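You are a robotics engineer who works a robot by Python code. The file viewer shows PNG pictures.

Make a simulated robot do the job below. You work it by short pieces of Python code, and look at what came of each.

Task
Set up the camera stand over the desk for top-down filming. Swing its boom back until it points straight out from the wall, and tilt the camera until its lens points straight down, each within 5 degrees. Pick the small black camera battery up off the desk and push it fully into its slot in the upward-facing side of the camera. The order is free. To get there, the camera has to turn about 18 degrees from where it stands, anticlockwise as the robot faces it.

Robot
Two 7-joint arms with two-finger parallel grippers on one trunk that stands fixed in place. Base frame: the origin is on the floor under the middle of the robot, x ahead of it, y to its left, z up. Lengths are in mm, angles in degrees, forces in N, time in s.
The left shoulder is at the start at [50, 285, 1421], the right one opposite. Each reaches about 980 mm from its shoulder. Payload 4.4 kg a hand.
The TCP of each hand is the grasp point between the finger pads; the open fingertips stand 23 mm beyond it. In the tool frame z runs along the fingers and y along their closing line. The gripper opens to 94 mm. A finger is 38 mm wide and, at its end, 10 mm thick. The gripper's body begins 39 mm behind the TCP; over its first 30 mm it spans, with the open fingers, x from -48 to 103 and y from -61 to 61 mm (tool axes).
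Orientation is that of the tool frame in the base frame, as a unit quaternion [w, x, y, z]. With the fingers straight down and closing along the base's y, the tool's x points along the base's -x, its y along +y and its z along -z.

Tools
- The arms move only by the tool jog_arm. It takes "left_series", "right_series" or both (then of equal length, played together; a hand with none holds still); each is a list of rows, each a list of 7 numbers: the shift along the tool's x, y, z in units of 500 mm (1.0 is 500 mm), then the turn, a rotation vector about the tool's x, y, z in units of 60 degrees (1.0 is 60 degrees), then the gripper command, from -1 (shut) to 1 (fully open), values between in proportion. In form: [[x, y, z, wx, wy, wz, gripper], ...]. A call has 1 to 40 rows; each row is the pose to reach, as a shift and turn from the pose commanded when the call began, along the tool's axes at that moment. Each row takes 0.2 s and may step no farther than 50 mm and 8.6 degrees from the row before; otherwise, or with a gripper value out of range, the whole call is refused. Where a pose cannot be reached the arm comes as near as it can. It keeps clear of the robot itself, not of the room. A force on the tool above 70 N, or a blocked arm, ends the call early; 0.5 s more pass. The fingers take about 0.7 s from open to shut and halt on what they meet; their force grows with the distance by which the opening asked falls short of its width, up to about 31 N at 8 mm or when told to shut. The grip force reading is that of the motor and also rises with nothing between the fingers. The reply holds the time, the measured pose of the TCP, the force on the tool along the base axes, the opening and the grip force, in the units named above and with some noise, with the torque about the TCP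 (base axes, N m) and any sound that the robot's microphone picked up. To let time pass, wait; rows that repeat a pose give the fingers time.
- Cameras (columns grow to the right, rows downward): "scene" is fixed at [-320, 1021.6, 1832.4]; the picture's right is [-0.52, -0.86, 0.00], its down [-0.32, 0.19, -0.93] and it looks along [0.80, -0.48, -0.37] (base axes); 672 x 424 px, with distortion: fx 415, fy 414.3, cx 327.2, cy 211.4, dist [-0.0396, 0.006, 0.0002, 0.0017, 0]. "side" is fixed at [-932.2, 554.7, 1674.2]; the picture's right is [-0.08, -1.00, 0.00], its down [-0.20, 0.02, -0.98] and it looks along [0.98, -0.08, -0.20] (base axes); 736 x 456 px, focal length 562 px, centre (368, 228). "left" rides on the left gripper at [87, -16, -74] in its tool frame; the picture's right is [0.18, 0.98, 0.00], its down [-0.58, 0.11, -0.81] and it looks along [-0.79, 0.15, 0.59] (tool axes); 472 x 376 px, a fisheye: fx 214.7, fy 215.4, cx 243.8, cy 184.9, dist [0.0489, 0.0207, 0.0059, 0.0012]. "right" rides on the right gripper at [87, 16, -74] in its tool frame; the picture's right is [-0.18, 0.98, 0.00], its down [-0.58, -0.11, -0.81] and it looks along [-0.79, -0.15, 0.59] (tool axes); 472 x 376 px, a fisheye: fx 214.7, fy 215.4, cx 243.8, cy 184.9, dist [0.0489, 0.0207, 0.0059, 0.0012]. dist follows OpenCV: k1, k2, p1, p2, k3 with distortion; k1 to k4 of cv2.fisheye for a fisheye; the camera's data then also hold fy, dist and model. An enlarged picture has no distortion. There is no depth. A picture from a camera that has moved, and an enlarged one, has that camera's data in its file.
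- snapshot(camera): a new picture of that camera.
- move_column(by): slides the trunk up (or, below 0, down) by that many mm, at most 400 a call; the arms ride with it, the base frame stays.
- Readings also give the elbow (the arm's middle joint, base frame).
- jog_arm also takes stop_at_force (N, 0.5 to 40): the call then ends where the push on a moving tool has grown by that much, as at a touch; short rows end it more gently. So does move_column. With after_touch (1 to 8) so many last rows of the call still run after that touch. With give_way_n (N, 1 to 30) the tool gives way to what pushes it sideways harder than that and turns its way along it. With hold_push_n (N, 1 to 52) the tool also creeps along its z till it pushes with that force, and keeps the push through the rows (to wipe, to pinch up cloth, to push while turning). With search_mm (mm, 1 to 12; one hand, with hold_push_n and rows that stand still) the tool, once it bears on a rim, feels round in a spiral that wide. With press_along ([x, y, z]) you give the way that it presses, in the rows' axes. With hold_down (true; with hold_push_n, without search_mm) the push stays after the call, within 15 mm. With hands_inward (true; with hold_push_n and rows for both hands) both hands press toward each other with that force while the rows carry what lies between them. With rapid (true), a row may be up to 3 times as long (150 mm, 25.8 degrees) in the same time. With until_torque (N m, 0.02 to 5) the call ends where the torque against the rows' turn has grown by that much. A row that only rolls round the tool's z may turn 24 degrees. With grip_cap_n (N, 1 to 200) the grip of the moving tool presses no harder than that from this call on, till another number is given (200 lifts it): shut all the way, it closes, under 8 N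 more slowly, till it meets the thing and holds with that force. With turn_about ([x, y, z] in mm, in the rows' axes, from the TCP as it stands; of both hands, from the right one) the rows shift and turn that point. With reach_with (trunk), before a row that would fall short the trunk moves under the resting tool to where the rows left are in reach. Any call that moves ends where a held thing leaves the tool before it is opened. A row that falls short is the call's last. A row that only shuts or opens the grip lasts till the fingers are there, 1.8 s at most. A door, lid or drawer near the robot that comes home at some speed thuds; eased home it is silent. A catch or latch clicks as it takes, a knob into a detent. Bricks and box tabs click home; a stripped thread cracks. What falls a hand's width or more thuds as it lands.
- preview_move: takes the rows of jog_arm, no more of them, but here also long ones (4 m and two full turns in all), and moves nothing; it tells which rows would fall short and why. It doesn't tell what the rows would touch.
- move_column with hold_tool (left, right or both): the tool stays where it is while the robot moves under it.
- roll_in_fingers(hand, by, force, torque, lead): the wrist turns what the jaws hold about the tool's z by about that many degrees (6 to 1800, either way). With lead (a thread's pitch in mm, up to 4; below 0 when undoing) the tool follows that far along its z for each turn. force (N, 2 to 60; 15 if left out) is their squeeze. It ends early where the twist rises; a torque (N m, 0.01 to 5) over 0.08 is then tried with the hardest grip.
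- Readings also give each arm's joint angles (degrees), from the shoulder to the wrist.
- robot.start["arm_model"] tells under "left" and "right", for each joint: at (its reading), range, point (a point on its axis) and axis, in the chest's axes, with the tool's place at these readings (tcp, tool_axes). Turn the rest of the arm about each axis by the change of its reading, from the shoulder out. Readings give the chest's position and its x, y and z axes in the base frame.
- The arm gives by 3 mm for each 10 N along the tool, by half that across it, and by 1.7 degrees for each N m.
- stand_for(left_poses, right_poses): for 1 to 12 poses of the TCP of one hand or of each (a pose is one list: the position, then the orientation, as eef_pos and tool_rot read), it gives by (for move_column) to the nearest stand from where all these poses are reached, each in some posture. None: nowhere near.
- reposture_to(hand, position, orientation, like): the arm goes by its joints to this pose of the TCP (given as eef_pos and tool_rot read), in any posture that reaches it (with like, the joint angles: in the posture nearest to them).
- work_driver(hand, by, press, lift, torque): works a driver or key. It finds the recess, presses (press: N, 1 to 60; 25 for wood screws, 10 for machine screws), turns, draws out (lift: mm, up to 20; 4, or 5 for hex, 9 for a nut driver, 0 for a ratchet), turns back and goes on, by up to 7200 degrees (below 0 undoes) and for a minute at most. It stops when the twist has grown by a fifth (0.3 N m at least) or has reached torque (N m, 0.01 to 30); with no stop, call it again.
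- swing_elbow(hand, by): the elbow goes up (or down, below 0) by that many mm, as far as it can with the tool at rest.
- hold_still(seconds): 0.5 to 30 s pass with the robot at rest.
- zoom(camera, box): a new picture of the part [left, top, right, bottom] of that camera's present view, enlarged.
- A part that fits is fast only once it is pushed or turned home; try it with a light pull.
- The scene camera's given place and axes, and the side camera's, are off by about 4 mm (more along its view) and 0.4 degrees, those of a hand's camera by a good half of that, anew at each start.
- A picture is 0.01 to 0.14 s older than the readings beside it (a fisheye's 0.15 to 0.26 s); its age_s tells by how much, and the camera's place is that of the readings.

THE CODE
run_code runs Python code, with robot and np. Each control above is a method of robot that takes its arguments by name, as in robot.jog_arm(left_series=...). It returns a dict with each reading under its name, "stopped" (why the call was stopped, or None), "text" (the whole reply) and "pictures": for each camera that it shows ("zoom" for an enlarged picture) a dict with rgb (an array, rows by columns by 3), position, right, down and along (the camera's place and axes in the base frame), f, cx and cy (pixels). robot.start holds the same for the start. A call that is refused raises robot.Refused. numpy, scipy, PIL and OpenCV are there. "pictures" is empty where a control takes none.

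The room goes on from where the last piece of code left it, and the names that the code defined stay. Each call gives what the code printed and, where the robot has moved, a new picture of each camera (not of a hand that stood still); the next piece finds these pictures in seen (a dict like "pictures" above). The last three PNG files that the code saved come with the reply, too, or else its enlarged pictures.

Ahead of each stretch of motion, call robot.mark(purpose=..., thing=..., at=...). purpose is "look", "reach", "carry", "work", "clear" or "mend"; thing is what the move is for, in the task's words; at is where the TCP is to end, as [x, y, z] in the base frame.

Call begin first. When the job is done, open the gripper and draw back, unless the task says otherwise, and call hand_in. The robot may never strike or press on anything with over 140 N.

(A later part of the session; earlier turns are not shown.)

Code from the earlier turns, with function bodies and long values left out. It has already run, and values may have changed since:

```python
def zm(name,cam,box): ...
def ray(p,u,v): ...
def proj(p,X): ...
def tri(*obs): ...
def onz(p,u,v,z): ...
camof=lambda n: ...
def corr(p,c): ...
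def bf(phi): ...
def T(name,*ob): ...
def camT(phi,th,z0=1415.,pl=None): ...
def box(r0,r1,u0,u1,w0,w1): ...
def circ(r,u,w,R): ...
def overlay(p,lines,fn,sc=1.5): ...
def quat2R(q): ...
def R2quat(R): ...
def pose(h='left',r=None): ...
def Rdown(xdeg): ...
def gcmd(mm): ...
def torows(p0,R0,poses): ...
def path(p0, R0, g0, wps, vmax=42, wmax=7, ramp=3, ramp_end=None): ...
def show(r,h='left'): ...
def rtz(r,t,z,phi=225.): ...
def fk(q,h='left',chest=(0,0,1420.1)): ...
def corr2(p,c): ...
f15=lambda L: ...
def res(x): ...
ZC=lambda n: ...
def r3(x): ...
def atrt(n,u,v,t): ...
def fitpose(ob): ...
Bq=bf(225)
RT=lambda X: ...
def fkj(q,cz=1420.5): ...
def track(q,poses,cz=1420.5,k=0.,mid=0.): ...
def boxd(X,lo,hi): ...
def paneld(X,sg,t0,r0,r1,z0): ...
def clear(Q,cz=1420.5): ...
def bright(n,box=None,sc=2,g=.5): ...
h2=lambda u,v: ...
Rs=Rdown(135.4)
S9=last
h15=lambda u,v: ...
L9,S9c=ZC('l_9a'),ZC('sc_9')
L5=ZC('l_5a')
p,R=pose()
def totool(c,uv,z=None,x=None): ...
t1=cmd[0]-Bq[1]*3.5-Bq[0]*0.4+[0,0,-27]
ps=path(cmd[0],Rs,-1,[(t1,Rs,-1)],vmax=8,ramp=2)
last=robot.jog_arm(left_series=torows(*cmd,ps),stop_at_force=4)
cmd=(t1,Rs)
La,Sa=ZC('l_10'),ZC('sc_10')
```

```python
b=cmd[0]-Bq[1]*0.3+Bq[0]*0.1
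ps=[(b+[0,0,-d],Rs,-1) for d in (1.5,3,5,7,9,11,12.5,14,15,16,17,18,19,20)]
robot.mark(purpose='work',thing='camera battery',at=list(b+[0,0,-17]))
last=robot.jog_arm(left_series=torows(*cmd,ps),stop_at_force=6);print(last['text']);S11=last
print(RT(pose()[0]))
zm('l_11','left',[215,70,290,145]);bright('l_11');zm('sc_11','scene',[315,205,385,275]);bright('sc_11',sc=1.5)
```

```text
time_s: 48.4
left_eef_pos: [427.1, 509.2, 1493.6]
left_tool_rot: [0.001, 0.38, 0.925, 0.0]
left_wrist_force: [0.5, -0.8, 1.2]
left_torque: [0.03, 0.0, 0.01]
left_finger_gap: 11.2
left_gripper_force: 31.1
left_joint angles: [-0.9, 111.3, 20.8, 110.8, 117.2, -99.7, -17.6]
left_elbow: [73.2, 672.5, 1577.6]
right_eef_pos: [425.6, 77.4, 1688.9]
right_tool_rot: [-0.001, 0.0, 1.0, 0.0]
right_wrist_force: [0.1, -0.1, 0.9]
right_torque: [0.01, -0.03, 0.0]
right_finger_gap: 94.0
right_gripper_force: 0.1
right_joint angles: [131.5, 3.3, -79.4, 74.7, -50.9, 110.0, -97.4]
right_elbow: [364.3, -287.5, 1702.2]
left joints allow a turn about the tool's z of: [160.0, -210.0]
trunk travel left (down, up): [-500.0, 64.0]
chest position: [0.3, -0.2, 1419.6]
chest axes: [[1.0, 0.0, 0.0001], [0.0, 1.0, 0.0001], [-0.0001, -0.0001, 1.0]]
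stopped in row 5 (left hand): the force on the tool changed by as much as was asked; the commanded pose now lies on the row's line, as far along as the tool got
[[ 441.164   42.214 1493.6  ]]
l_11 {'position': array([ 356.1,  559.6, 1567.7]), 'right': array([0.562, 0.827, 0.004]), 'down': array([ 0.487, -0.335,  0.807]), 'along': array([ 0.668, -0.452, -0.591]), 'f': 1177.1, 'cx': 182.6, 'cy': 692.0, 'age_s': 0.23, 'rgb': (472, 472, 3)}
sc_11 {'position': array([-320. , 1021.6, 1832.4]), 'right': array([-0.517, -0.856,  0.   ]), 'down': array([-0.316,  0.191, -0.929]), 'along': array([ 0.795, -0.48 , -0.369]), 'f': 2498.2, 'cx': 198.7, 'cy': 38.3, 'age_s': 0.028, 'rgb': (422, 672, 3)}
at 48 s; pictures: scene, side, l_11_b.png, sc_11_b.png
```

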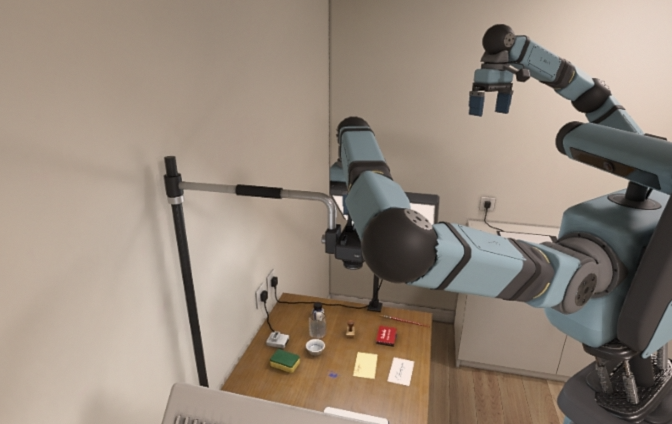

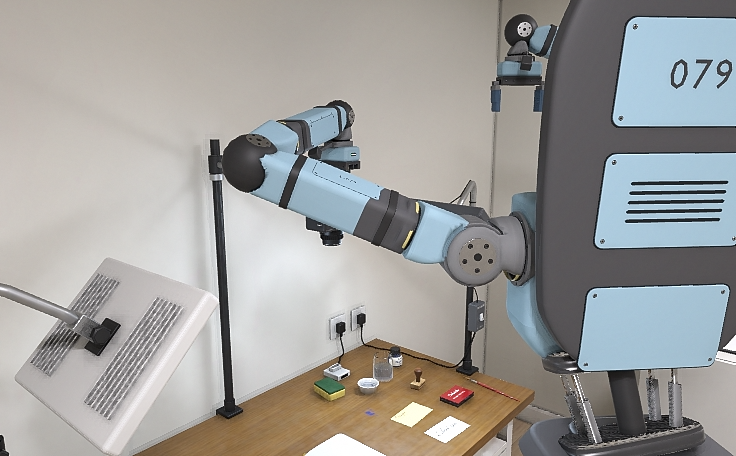

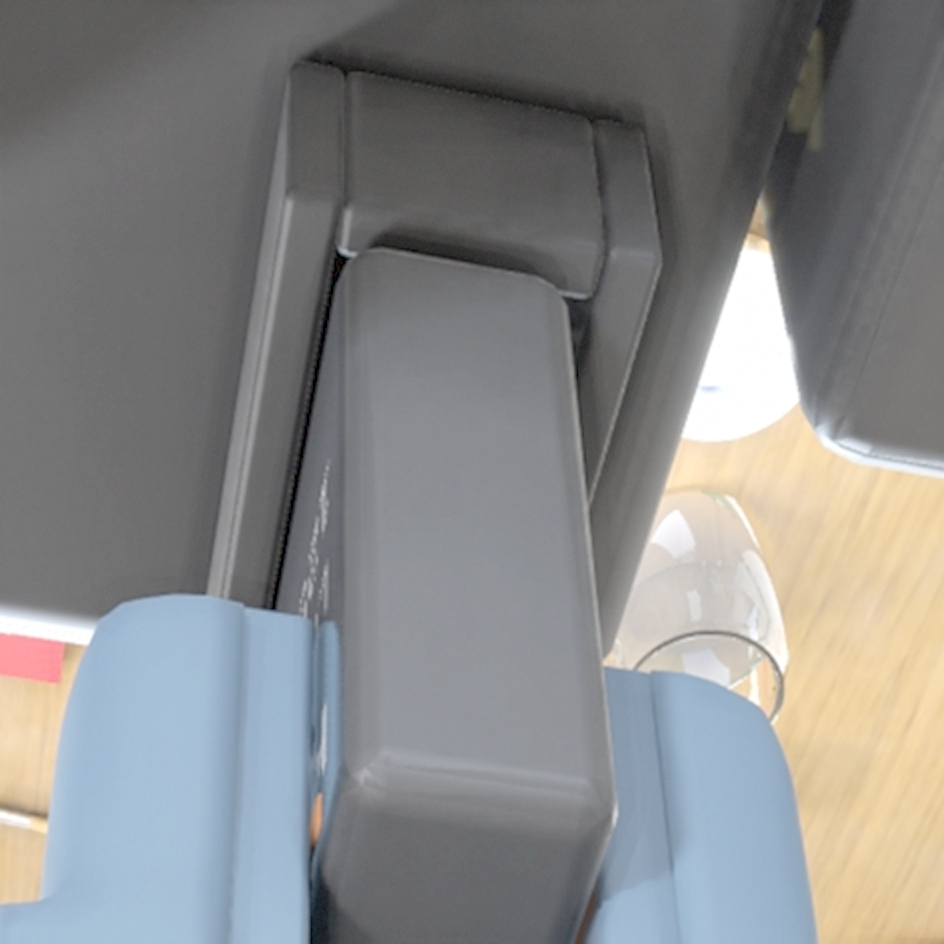

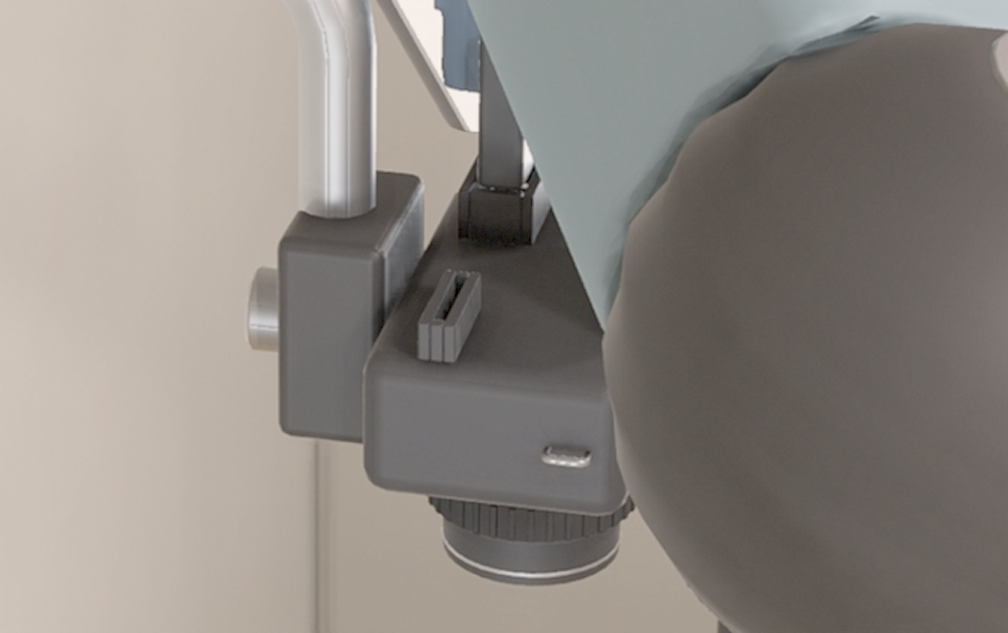

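```python
def tool_ray(n,uv,Rt):
    c=ZC(n);o_,d=ray(c,*uv);A=np.stack([c['right'],c['down'],c['along']],1);return A.T@d
# work in the tool frame, free of pose noise
p9,R9=pose('left',S9);c9=ZC('l_9a');A9=R9.T@np.stack([c9['right'],c9['down'],c9['along']],1)
oc=np.array([87.9,-15.8,-70.5])
def td(n,uv):return A9@tool_ray(n,h2(*uv),None)
for n,pts in[('l_9a',[(353,93),(622,142),(391,143),(569,178)]),('l_10',[(253,222),(674,287),(312,285),(598,338)]),('l_11',[(285,196),(664,257),(338,252),(592,296)])]:
    d=[td(n,a) for a in pts];d=[x/x[2] for x in d]
    h=19.3/(d[1][1]-d[0][1]);h2_=13.3/(d[3][1]-d[2][1])
    print(n,'height',h+oc[2],h2_+oc[2],[(oc+x*h).round(1).tolist() for x in d])
for n,pts in[('l_9a',[(420,435),(540,457)]),('l_10',[(360,353),(550,388)]),('l_11',[(378,248),(535,276)])]:
    d=[td(n,a) for a in pts];print(n,[(oc+x/x[2]*(46.2-oc[2])).round(1).tolist() for x in d])
for n,a,zz in[('l_10',(333,944),6),('l_11',(372,770),6),('l_9a',(409,856),6)]:
    x=td(n,a);print(n,(oc+x/x[2]*(zz-oc[2])).round(1))
zm('sd_11','side',[290,185,375,255]);zm('sc_11b','scene',[335,212,365,240]);bright('sc_11b',sc=1.5)
print(fitpose([('lugL','sc_11',*h15(567,457))]))
```

```text
l_9a height 76.6098968701611 79.74547026594763 [[33.9, -9.9, 76.6], [34.3, 9.4, 76.6], [31.3, -6.8, 76.6], [31.3, 6.3, 76.6]]
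l_10 height 49.96458160146257 48.806312812915394 [[29.7, -9.7, 50.0], [30.3, 9.6, 50.0], [27.4, -6.6, 50.0], [27.4, 6.8, 50.0]]
l_11 height 45.56595721337095 46.56324962141892 [[28.7, -9.1, 45.6], [29.1, 10.2, 45.6], [26.4, -6.0, 45.6], [26.5, 7.2, 45.6]]
l_9a [[26.7, -3.9, 46.2], [26.7, 3.9, 46.2]]
l_10 [[26.7, -4.2, 46.2], [26.6, 4.6, 46.2]]
l_11 [[26.7, -4.0, 46.2], [26.7, 4.2, 46.2]]
l_10 [26.1 -5.2  6. ]
l_11 [26.4 -4.3  6. ]
l_9a [26.  -4.5  6. ]
sd_11 {'position': array([-932.2,  554.7, 1674.2]), 'right': array([-0.084, -0.997,  0.   ]), 'down': array([-0.202,  0.017, -0.979]), 'along': array([ 0.976, -0.082, -0.203]), 'f': 3658.0, 'cx': 599.3, 'cy': 280.1, 'age_s': 0.053, 'rgb': (456, 736, 3)}
sc_11b {'position': array([-320. , 1021.6, 1832.4]), 'right': array([-0.517, -0.856,  0.   ]), 'down': array([-0.316,  0.191, -0.929]), 'along': array([ 0.795, -0.48 , -0.369]), 'f': 6245.3, 'cx': -7.1, 'cy': -9.1, 'age_s': 0.028, 'rgb': (422, 672, 3)}
(array([225.31 ,  -0.401]), array([-0., -0.]))
at 48 s; pictures: sc_11b_b.png
```

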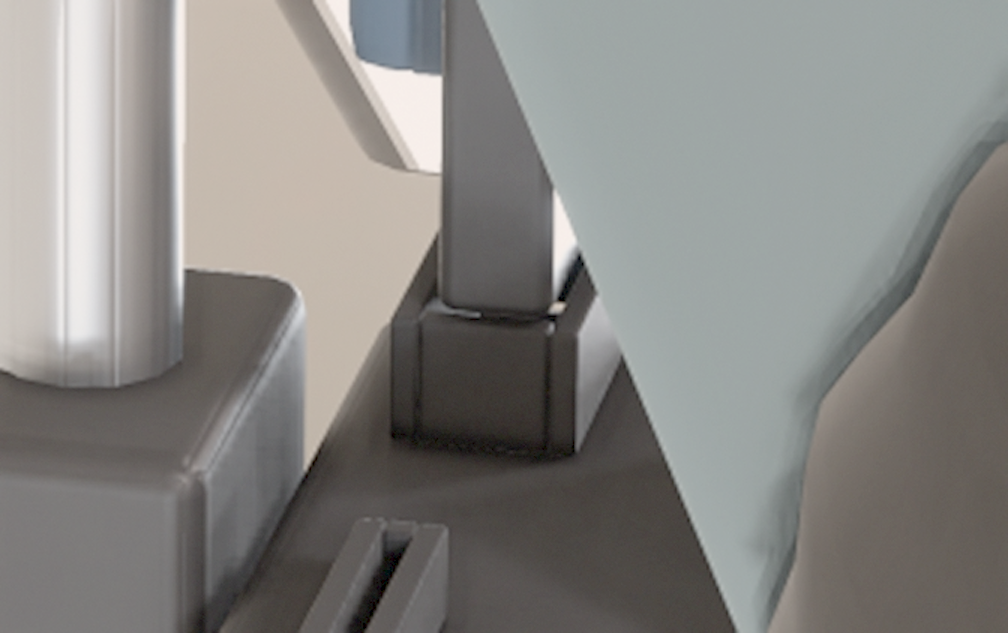

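```python
rel=lambda x,y,z,g=-1:[x/500,y/500,z/500,0,0,0,g]
rows=[rel(-0.3,0,-1.2),rel(-2.0,0.3,-1.2),rel(-2.1,0.3,-0.5)]+[rel(-2.1,0.3,z) for z in (1,2.5,4.5,6.5,8.5,10,11.5,13,14,15,16,17,18)]
robot.mark(purpose='mend',thing='camera battery',at=list(pose()[0]+Bq[1]*2+[0,0,-14]))
last=robot.jog_arm(left_series=rows,stop_at_force=6);print(last['text']);S12=last
print(RT(pose()[0]))
zm('l_12','left',[215,70,290,145]);bright('l_12');zm('sc_12','scene',[315,205,385,275]);bright('sc_12',sc=1.5)
```

```text
time_s: 51.4
left_eef_pos: [430.4, 509.0, 1481.5]
left_tool_rot: [0.001, 0.38, 0.925, -0.001]
left_wrist_force: [0.2, -0.2, -1.6]
left_torque: [-0.03, 0.01, 0.0]
left_finger_gap: 11.2
left_gripper_force: 30.9
left_joint angles: [-1.4, 110.8, 20.3, 111.5, 116.4, -98.6, -17.3]
left_elbow: [72.6, 676.6, 1574.8]
right_eef_pos: [425.8, 77.7, 1688.9]
right_tool_rot: [-0.001, 0.0, 1.0, 0.0]
right_wrist_force: [-0.1, 0.8, -1.0]
right_torque: [0.0, -0.02, 0.0]
right_finger_gap: 94.0
right_gripper_force: 0.0
right_joint angles: [131.5, 3.3, -79.4, 74.6, -50.9, 110.1, -97.4]
right_elbow: [364.3, -287.5, 1702.2]
left joints allow a turn about the tool's z of: [160.0, -210.0]
trunk travel left (down, up): [-500.0, 64.0]
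chest position: [0.5, -0.0, 1419.5]
chest axes: [[1.0, 0.0, -0.0001], [0.0, 1.0, -0.0001], [0.0001, 0.0001, 1.0]]
stopped in row 12 (left hand): the force on the tool changed by as much as was asked; the commanded pose now lies on the row's line, as far along as the tool got
[[ 438.972   44.689 1481.5  ]]
l_12 {'position': array([ 357.7,  559. , 1557.1]), 'right': array([ 0.563,  0.827, -0.001]), 'down': array([ 0.489, -0.332,  0.807]), 'along': array([ 0.667, -0.454, -0.591]), 'f': 1177.1, 'cx': 182.6, 'cy': 692.0, 'age_s': 0.249, 'rgb': (472, 472, 3)}
sc_12 {'position': array([-320. , 1021.6, 1832.4]), 'right': array([-0.517, -0.856,  0.   ]), 'down': array([-0.316,  0.191, -0.929]), 'along': array([ 0.795, -0.48 , -0.369]), 'f': 2498.2, 'cx': 198.7, 'cy': 38.3, 'age_s': 0.047, 'rgb': (422, 672, 3)}
at 51 s; pictures: scene, left, side, l_12_b.png, sc_12_b.png
```

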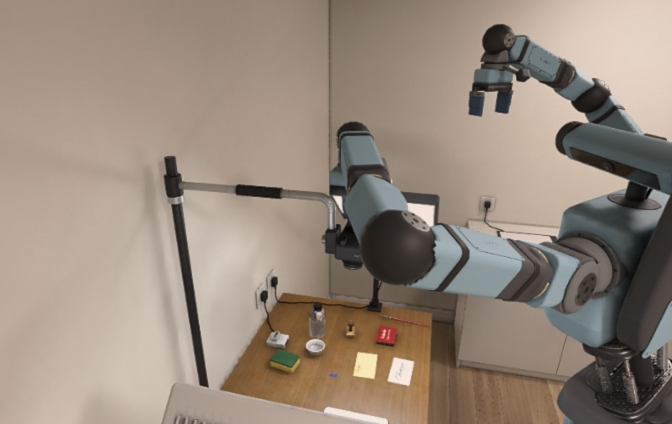

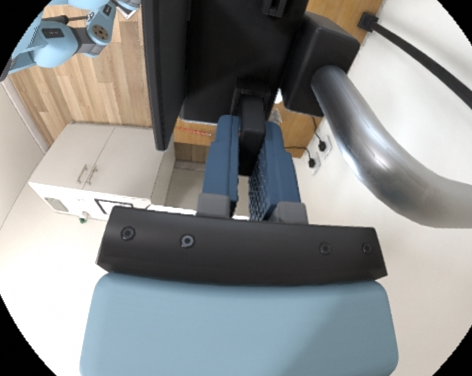

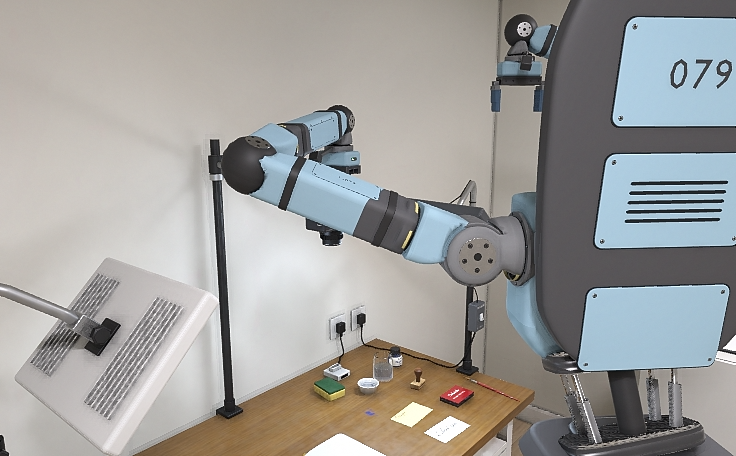

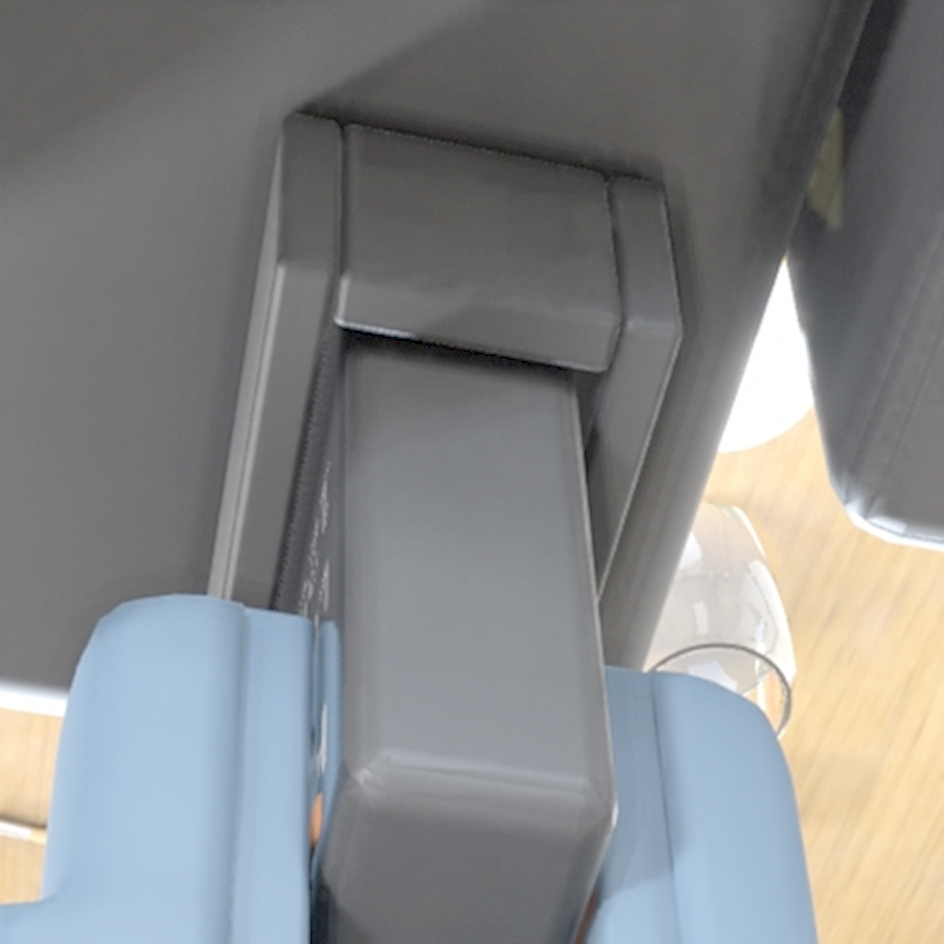

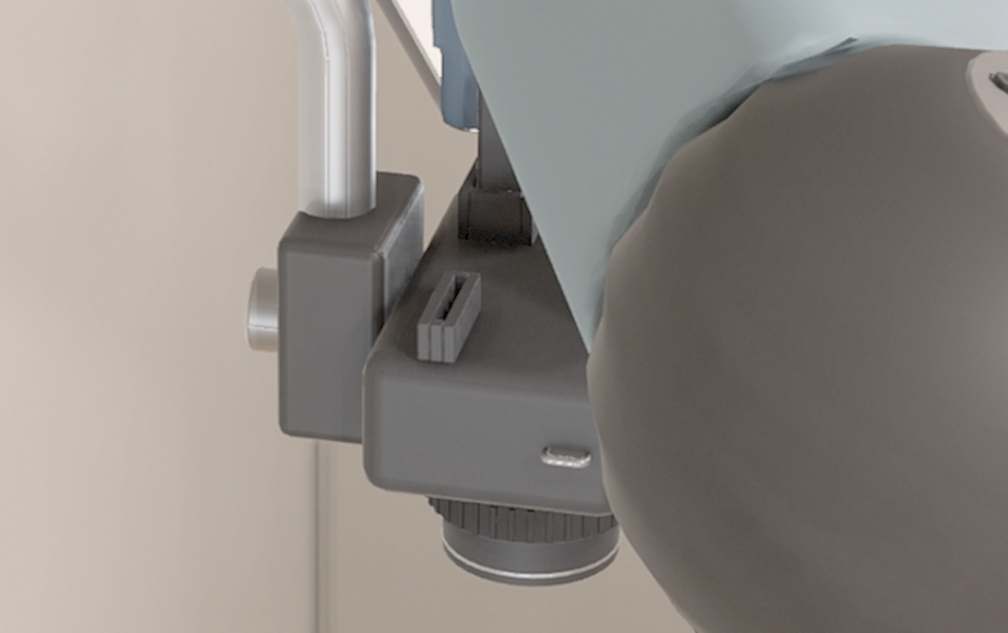

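```python
def rim(n,pts):
    d=[td(n,a) for a in pts];d=[x/x[2] for x in d]
    h=19.3/(d[1][1]-d[0][1]);h2_=13.3/(d[3][1]-d[2][1])
    print(n,'rim z in tool',h+oc[2],h2_+oc[2],[(oc+x*h).round(1).tolist() for x in d])
    return d,h
for n,pts,bot in[('l_11',[(285,196),(664,257),(338,252),(592,296)],[(291,60),(645,123)]),('l_12',[(275,262),(684,330),(334,322),(606,372)],[(285,111),(665,181)])]:
    d,h=rim(n,pts)
    x0=(oc+d[0]*h)[0]
    for a in bot:
        x=td(n,a);print('   collar foot',(oc+x/x[0]*(x0-oc[0])).round(1))
zm('l_12w','left',[150,0,400,200]);bright('l_12w')
```

```text
l_11 rim z in tool 45.56595721337095 46.56324962141892 [[28.7, -9.1, 45.6], [29.1, 10.2, 45.6], [26.4, -6.0, 45.6], [26.5, 7.2, 45.6]]
   collar foot [28.7 -9.  59.7]
   collar foot [28.7 10.4 60.2]
l_12 rim z in tool 34.20691483508229 35.60536963508417 [[31.5, -9.7, 34.2], [31.7, 9.6, 34.2], [29.1, -6.6, 34.2], [29.0, 6.6, 34.2]]
   collar foot [31.5 -9.5 48.4]
   collar foot [31.5  9.8 48.4]
l_12w {'position': array([ 357.7,  559. , 1557.1]), 'right': array([ 0.563,  0.827, -0.001]), 'down': array([ 0.489, -0.332,  0.807]), 'along': array([ 0.667, -0.454, -0.591]), 'f': 281.4, 'cx': 164.1, 'cy': 405.8, 'age_s': 0.249, 'rgb': (472, 472, 3)}
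at 51 s; pictures: l_12w_b.png
```

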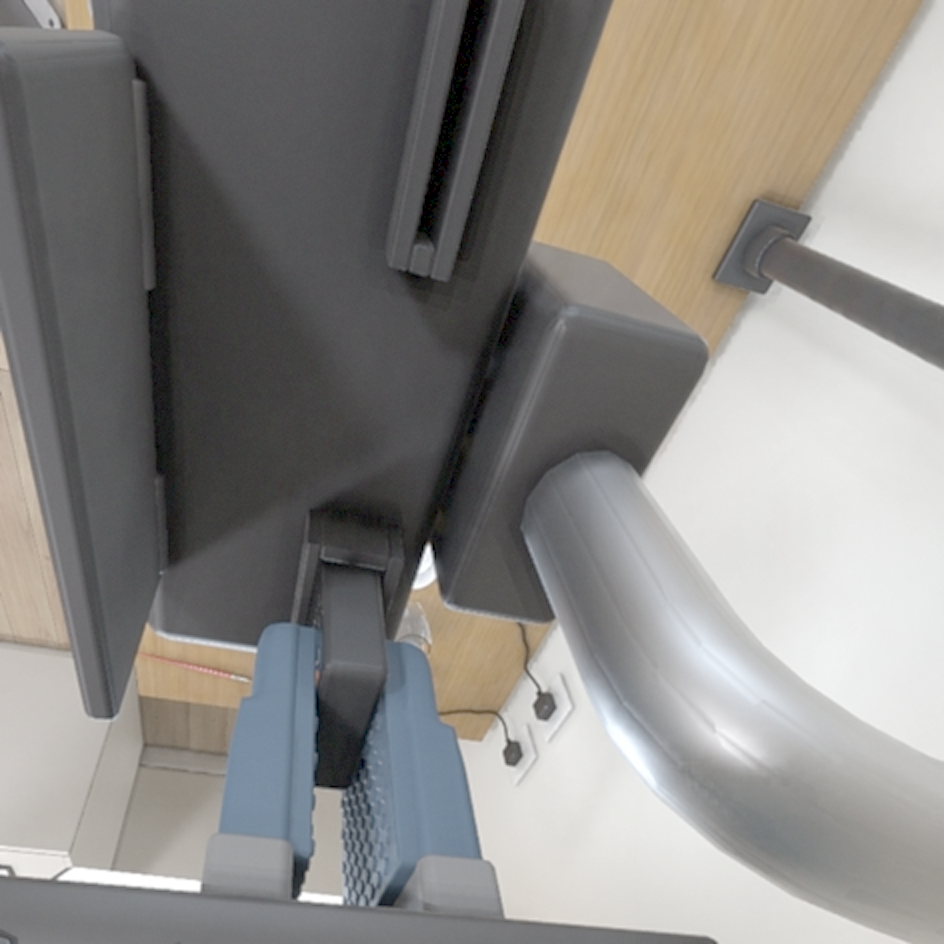

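```python
robot.mark(purpose='work',thing='camera battery',at=list(pose()[0]+[0,0,-3]))
rows=[rel(0,0,z) for z in (1,2,3,3.8,4.5,4.5,4.5)]
last=robot.jog_arm(left_series=rows,stop_at_force=18);print(last['text']);S13=last
zm('l_13','left',[215,70,290,145]);bright('l_13');zm('sc_13','scene',[315,205,385,275]);bright('sc_13',sc=1.5)
```

```text
time_s: 53.0
left_eef_pos: [430.3, 508.8, 1481.4]
left_tool_rot: [0.001, 0.382, 0.924, 0.001]
left_wrist_force: [0.5, 0.6, 4.7]
left_mean force: [1.03, 1.05, 3.96]
left_torque: [0.05, -0.01, -0.03]
left_finger_gap: 11.2
left_gripper_force: 31.0
left_joint angles: [-1.4, 110.8, 20.3, 111.6, 116.2, -98.5, -17.2]
left_elbow: [72.6, 676.6, 1574.8]
right_eef_pos: [425.5, 77.3, 1688.9]
right_tool_rot: [-0.001, 0.0, 1.0, 0.0]
right_wrist_force: [-0.1, -0.3, -0.1]
right_mean force: [0.15, 0.05, 0.03]
right_torque: [0.02, -0.05, 0.0]
right_finger_gap: 94.0
right_gripper_force: 0.1
right_joint angles: [131.5, 3.3, -79.4, 74.7, -50.9, 110.0, -97.4]
right_elbow: [364.3, -287.5, 1702.2]
left joints allow a turn about the tool's z of: [160.0, -210.0]
trunk travel left (down, up): [-500.0, 64.0]
chest position: [0.3, -0.3, 1419.6]
chest axes: [[1.0, 0.0, 0.0001], [0.0, 1.0, 0.0001], [-0.0001, -0.0001, 1.0]]
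l_13 {'position': array([ 356.5,  558. , 1556. ]), 'right': array([0.562, 0.827, 0.005]), 'down': array([ 0.486, -0.336,  0.807]), 'along': array([ 0.669, -0.451, -0.591]), 'f': 1177.1, 'cx': 182.6, 'cy': 692.0, 'age_s': 0.247, 'rgb': (472, 472, 3)}
sc_13 {'position': array([-320. , 1021.6, 1832.4]), 'right': array([-0.517, -0.856,  0.   ]), 'down': array([-0.316,  0.191, -0.929]), 'along': array([ 0.795, -0.48 , -0.369]), 'f': 2498.2, 'cx': 198.7, 'cy': 38.3, 'age_s': 0.045, 'rgb': (422, 672, 3)}
at 53 s; pictures: scene, side, l_13_b.png, sc_13_b.png
```

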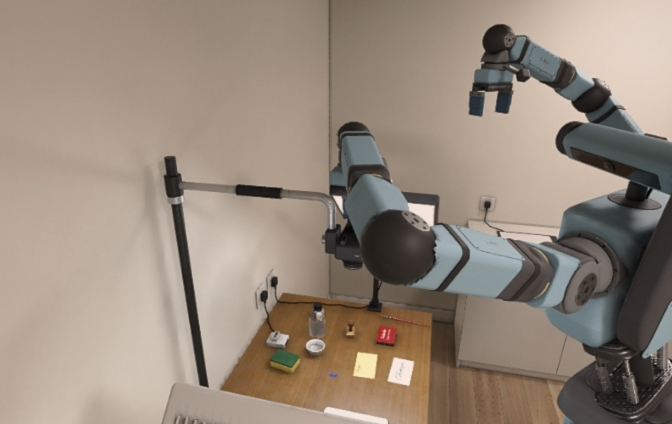

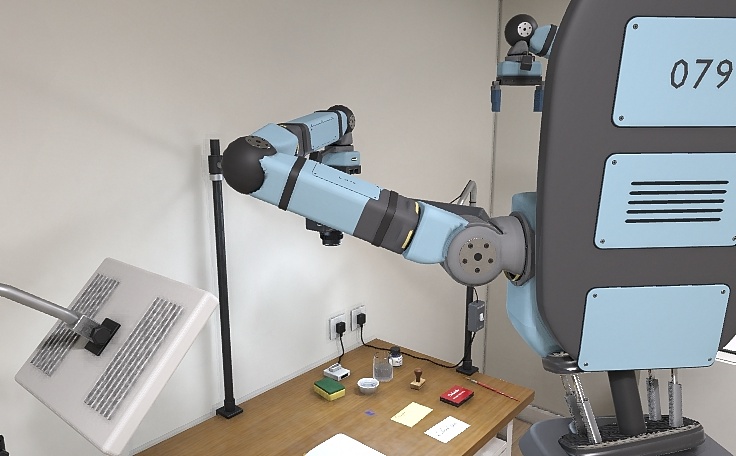

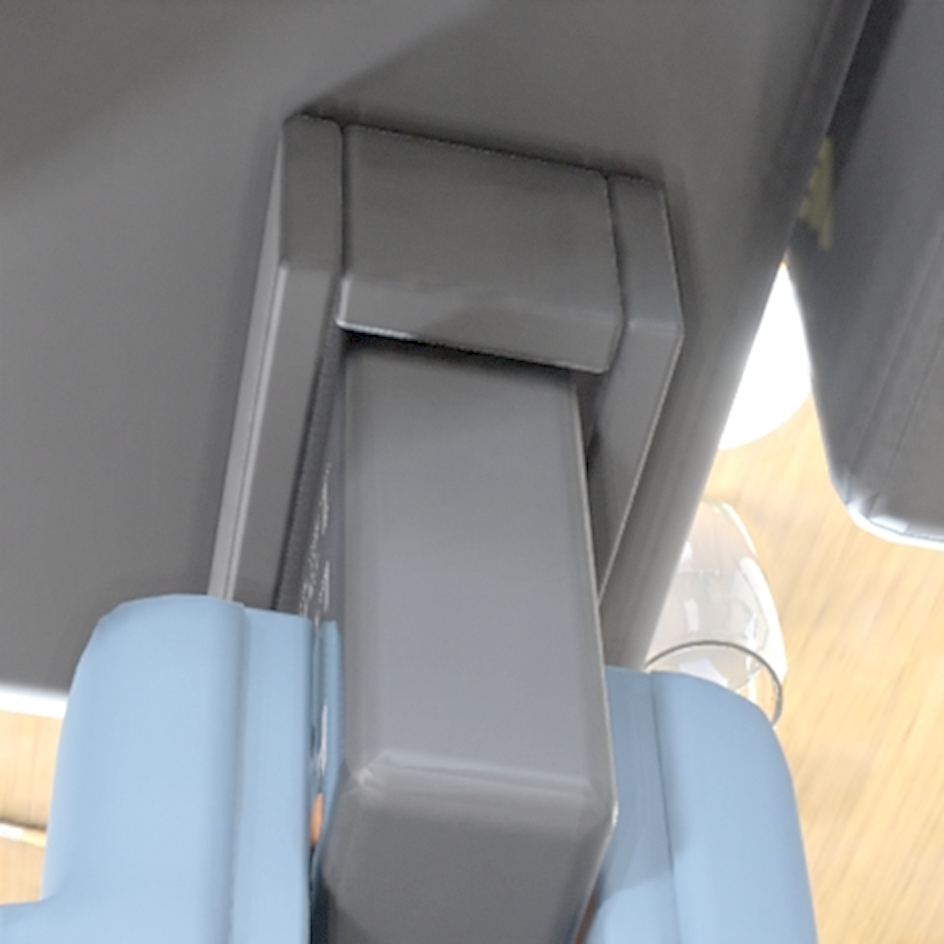

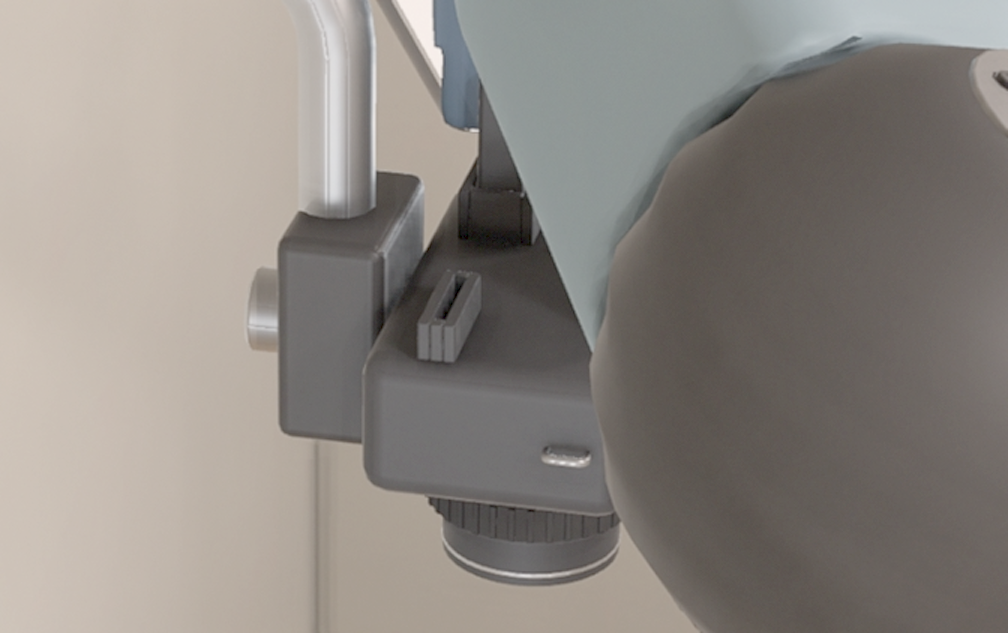

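```python
for n,inn,fl,zr in[('l_9a',[(569,178),(510,448)],[(544,178),(488,445)],77.5),('l_10',[(598,338)],[(547,335),(537,382)],49.4)]:
    y=np.mean([(oc+td(n,a)/td(n,a)[2]*(zr-oc[2]))[1] for a in inn])
    print(n,y,[((oc+td(n,a)/td(n,a)[1]*(y-oc[1]))-[0,0,zr]).round(1).tolist() for a in fl])
bright('sc_s5',box=[240,40,460,260],sc=4,g=.4)
bright('l_9a',box=[130,0,330,320],sc=3,g=.35)
```

```text
l_9a 6.535832635301697 [[25.3, 6.5, 13.9], [4.2, 6.5, 12.1]]
l_10 6.732285488716826 [[20.3, 6.7, 13.9], [18.1, 6.7, 13.5]]
at 53 s; pictures: sc_s5_b.png, l_9a_b.png
```

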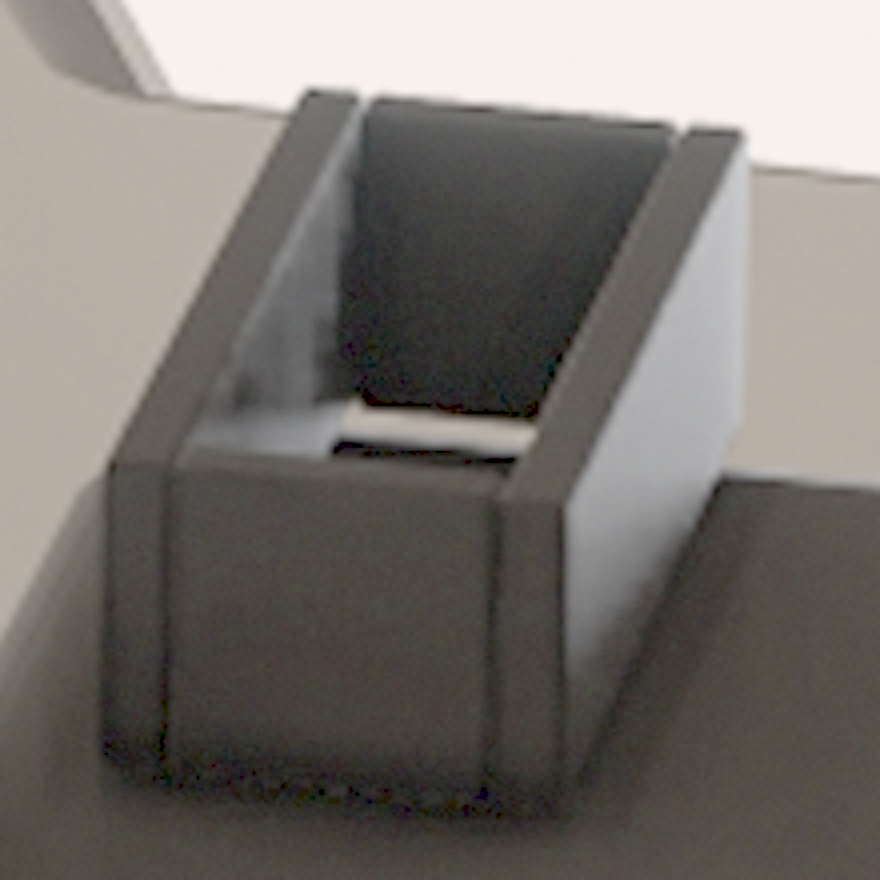

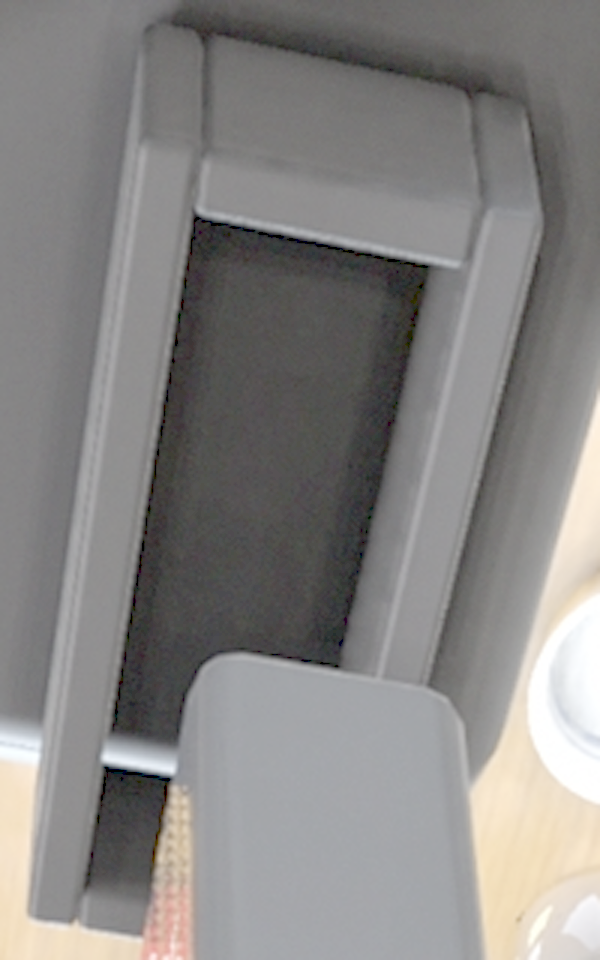

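```python
rows=[rel(0,0,z) for z in (1,2,3,3,3)]
last=robot.jog_arm(left_series=rows,stop_at_force=18);print(last['text']);S14=last
zm('l_14','left',[215,70,290,145]);bright('l_14');zm('sc_14','scene',[315,205,385,275]);bright('sc_14',sc=1.5)
```

```text
time_s: 54.2
left_eef_pos: [430.4, 508.4, 1479.1]
left_tool_rot: [0.0, 0.381, 0.925, 0.004]
left_wrist_force: [1.0, 1.0, 7.4]
left_mean force: [0.84, 1.16, 6.68]
left_torque: [0.12, 0.03, -0.01]
left_finger_gap: 11.2
left_gripper_force: 31.0
left_joint angles: [-1.5, 110.6, 20.1, 111.8, 115.9, -98.3, -17.1]
left_elbow: [70.6, 675.6, 1574.3]
right_eef_pos: [425.2, 77.1, 1688.9]
right_tool_rot: [-0.001, 0.0, 1.0, 0.001]
right_wrist_force: [-0.5, -0.2, 0.7]
right_mean force: [-0.04, -0.11, -0.02]
right_torque: [0.01, -0.02, -0.02]
right_finger_gap: 94.0
right_gripper_force: 0.1
right_joint angles: [131.5, 3.3, -79.4, 74.7, -50.9, 110.0, -97.4]
right_elbow: [364.3, -287.5, 1702.2]
left joints allow a turn about the tool's z of: [160.0, -210.0]
trunk travel left (down, up): [-500.0, 64.0]
chest position: [0.1, -0.5, 1419.7]
chest axes: [[1.0, 0.0, 0.0003], [0.0, 1.0, 0.0004], [-0.0003, -0.0004, 1.0]]
heard: snap
l_14 {'position': array([ 356.3,  558.1, 1553.9]), 'right': array([0.562, 0.827, 0.006]), 'down': array([ 0.487, -0.337,  0.806]), 'along': array([ 0.668, -0.45 , -0.592]), 'f': 1177.1, 'cx': 182.6, 'cy': 692.0, 'age_s': 0.245, 'rgb': (472, 472, 3)}
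sc_14 {'position': array([-320. , 1021.6, 1832.4]), 'right': array([-0.517, -0.856,  0.   ]), 'down': array([-0.316,  0.191, -0.929]), 'along': array([ 0.795, -0.48 , -0.369]), 'f': 2498.2, 'cx': 198.7, 'cy': 38.3, 'age_s': 0.043, 'rgb': (422, 672, 3)}
at 54 s; pictures: scene, side, l_14_b.png, sc_14_b.png
```

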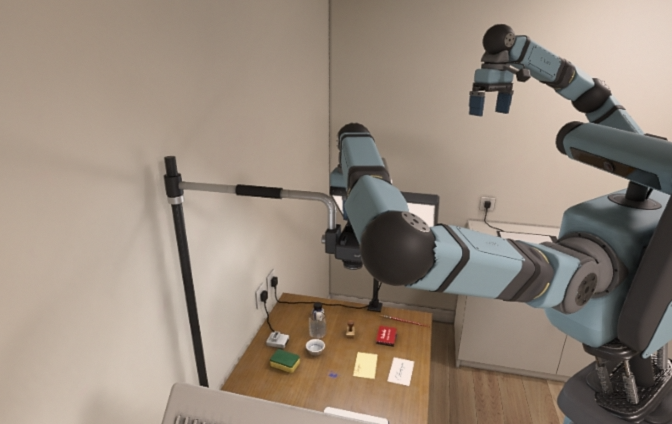

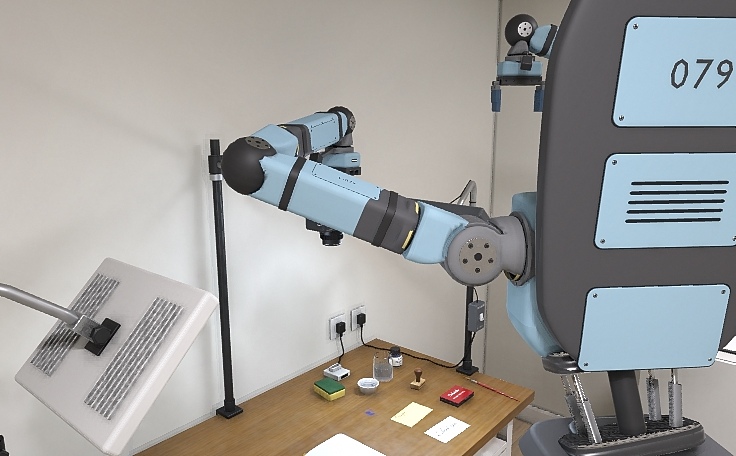

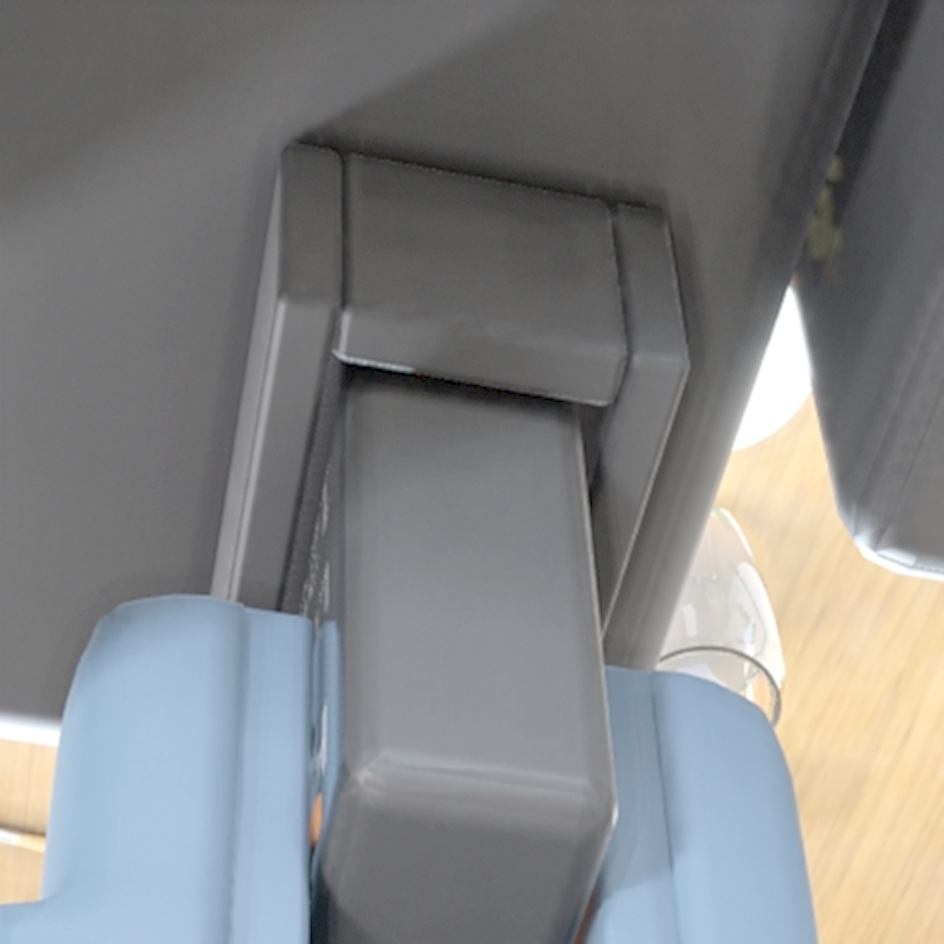

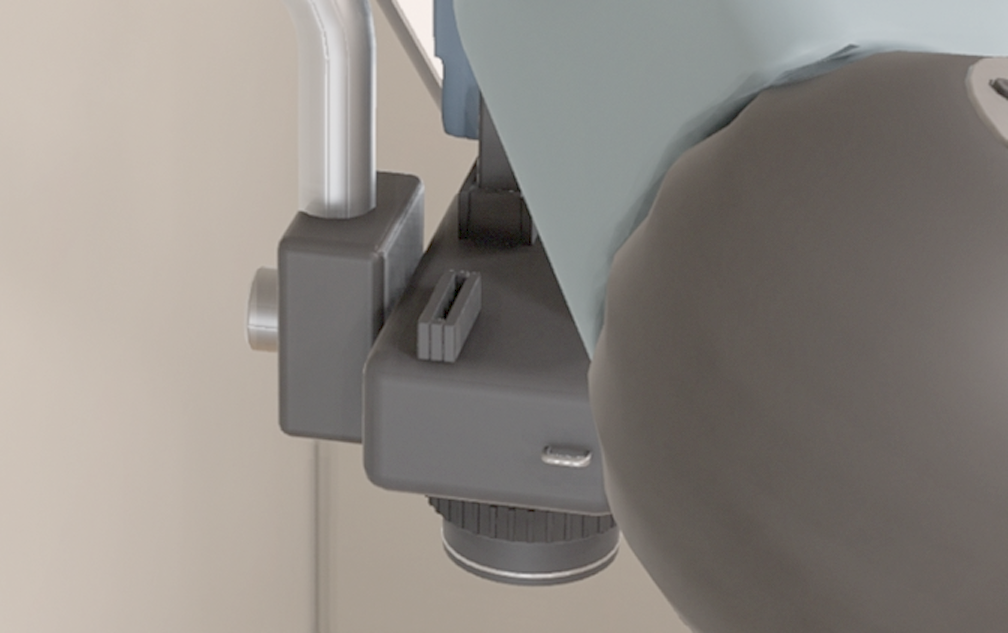

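```python
d,h=rim('l_14',[(277,297),(691,364),(334,354),(611,405)])
print('depth',45.6-(h+oc[2]))
p0,R0=pose()[0]+[0,0,-3],Rs
end=rtz(535,78,1640)
robot.mark(purpose='clear',thing='camera battery',at=list(end))
r1=robot.jog_arm(left_series=[rel(0,0,-2.5),rel(0,0,-2.5,gcmd(26))]);show(r1)
p0=p0+[0,0,2.5]
ps=path(p0,Rs,gcmd(26),[(p0+Bq[1]*2+[0,0,55],Rs,gcmd(26)),(rtz(470,60,1595),Rs,gcmd(70)),(end,Rs,1)],vmax=34,ramp=3)
print(np.array([RT(p)[0] for p,_,_ in ps]).round())
last=robot.jog_arm(left_series=torows(p0,Rs,ps));print(last['text']);S15=last
zm('sd_f','side',[290,180,375,250]);zm('sc_f','scene',[310,205,390,280]);zm('l_f','left',[240,0,400,120])
```

```text
l_14 rim z in tool 31.699008955712316 32.386854995462 [[31.2, -9.5, 31.7], [31.5, 9.8, 31.7], [29.0, -6.5, 31.7], [28.8, 6.7, 31.7]]
depth 13.900991044287686
stopped None t 54.9
  left_eef_pos [429.9, 508.9, 1478.0]
  left_tool_rot [0.0, 0.381, 0.924, 0.0]
  left_wrist_force [-0.3, -0.7, 0.0]
  left_torque [0.0, 0.05, 0.05]
  left_finger_gap 26.2
  left_gripper_force 0.0
  left_joint angles [-1.6, 110.6, 20.1, 111.8, 116.2, -98.3, -17.2]
  left_elbow [70.4, 673.5, 1575.5]
  left joints allow a turn about the tool's z of [160.0, -210.0]
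  chest position [0.4, -0.0, 1419.5]
[[ 439.   45. 1486.]
 [ 439.   46. 1505.]
 [ 439.   47. 1534.]
 [ 449.   51. 1564.]
 [ 466.   59. 1591.]
 [ 488.   66. 1613.]
 [ 512.   72. 1629.]
 [ 528.   76. 1637.]
 [ 535.   78. 1640.]]
time_s: 57.0
left_eef_pos: [386.1, 417.8, 1640.4]
left_tool_rot: [0.0, 0.379, 0.926, 0.0]
left_wrist_force: [0.5, 0.0, 1.0]
left_torque: [-0.01, 0.0, 0.0]
left_finger_gap: 91.9
left_gripper_force: 0.0
left_joint angles: [2.0, 127.1, 31.7, 106.0, 136.7, -105.4, -11.6]
left_elbow: [58.0, 612.1, 1683.5]
right_eef_pos: [425.6, 77.4, 1688.9]
right_tool_rot: [-0.001, 0.0, 1.0, 0.0]
right_wrist_force: [0.2, -0.3, 0.0]
right_torque: [0.02, 0.0, -0.03]
right_finger_gap: 94.0
right_gripper_force: 0.0
right_joint angles: [131.5, 3.3, -79.4, 74.7, -50.9, 110.0, -97.4]
right_elbow: [364.3, -287.5, 1702.2]
left joints allow a turn about the tool's z of: [170.0, -200.0]
trunk travel left (down, up): [-500.0, 64.0]
chest position: [0.4, -0.2, 1419.6]
chest axes: [[1.0, 0.0, 0.0], [0.0, 1.0, 0.0001], [0.0, -0.0001, 1.0]]
sd_f {'position': array([-932.2,  554.7, 1674.2]), 'right': array([-0.084, -0.997,  0.   ]), 'down': array([-0.202,  0.017, -0.979]), 'along': array([ 0.976, -0.082, -0.203]), 'f': 3658.0, 'cx': 599.3, 'cy': 312.7, 'age_s': 0.044, 'rgb': (456, 736, 3)}
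sc_f {'position': array([-320. , 1021.6, 1832.4]), 'right': array([-0.517, -0.856,  0.   ]), 'down': array([-0.316,  0.191, -0.929]), 'along': array([ 0.795, -0.48 , -0.369]), 'f': 2331.4, 'cx': 207.8, 'cy': 35.7, 'age_s': 0.053, 'rgb': (422, 672, 3)}
l_f {'position': array([ 312.8,  467.3, 1713.6]), 'right': array([0.559, 0.829, 0.002]), 'down': array([ 0.49 , -0.332,  0.806]), 'along': array([ 0.669, -0.45 , -0.592]), 'f': 423.0, 'cx': 9.3, 'cy': 574.1, 'age_s': 0.255, 'rgb': (472, 472, 3)}
at 57 s; pictures: scene, left, side, 109_zoom.png, 110_zoom.png, 111_zoom.png
```

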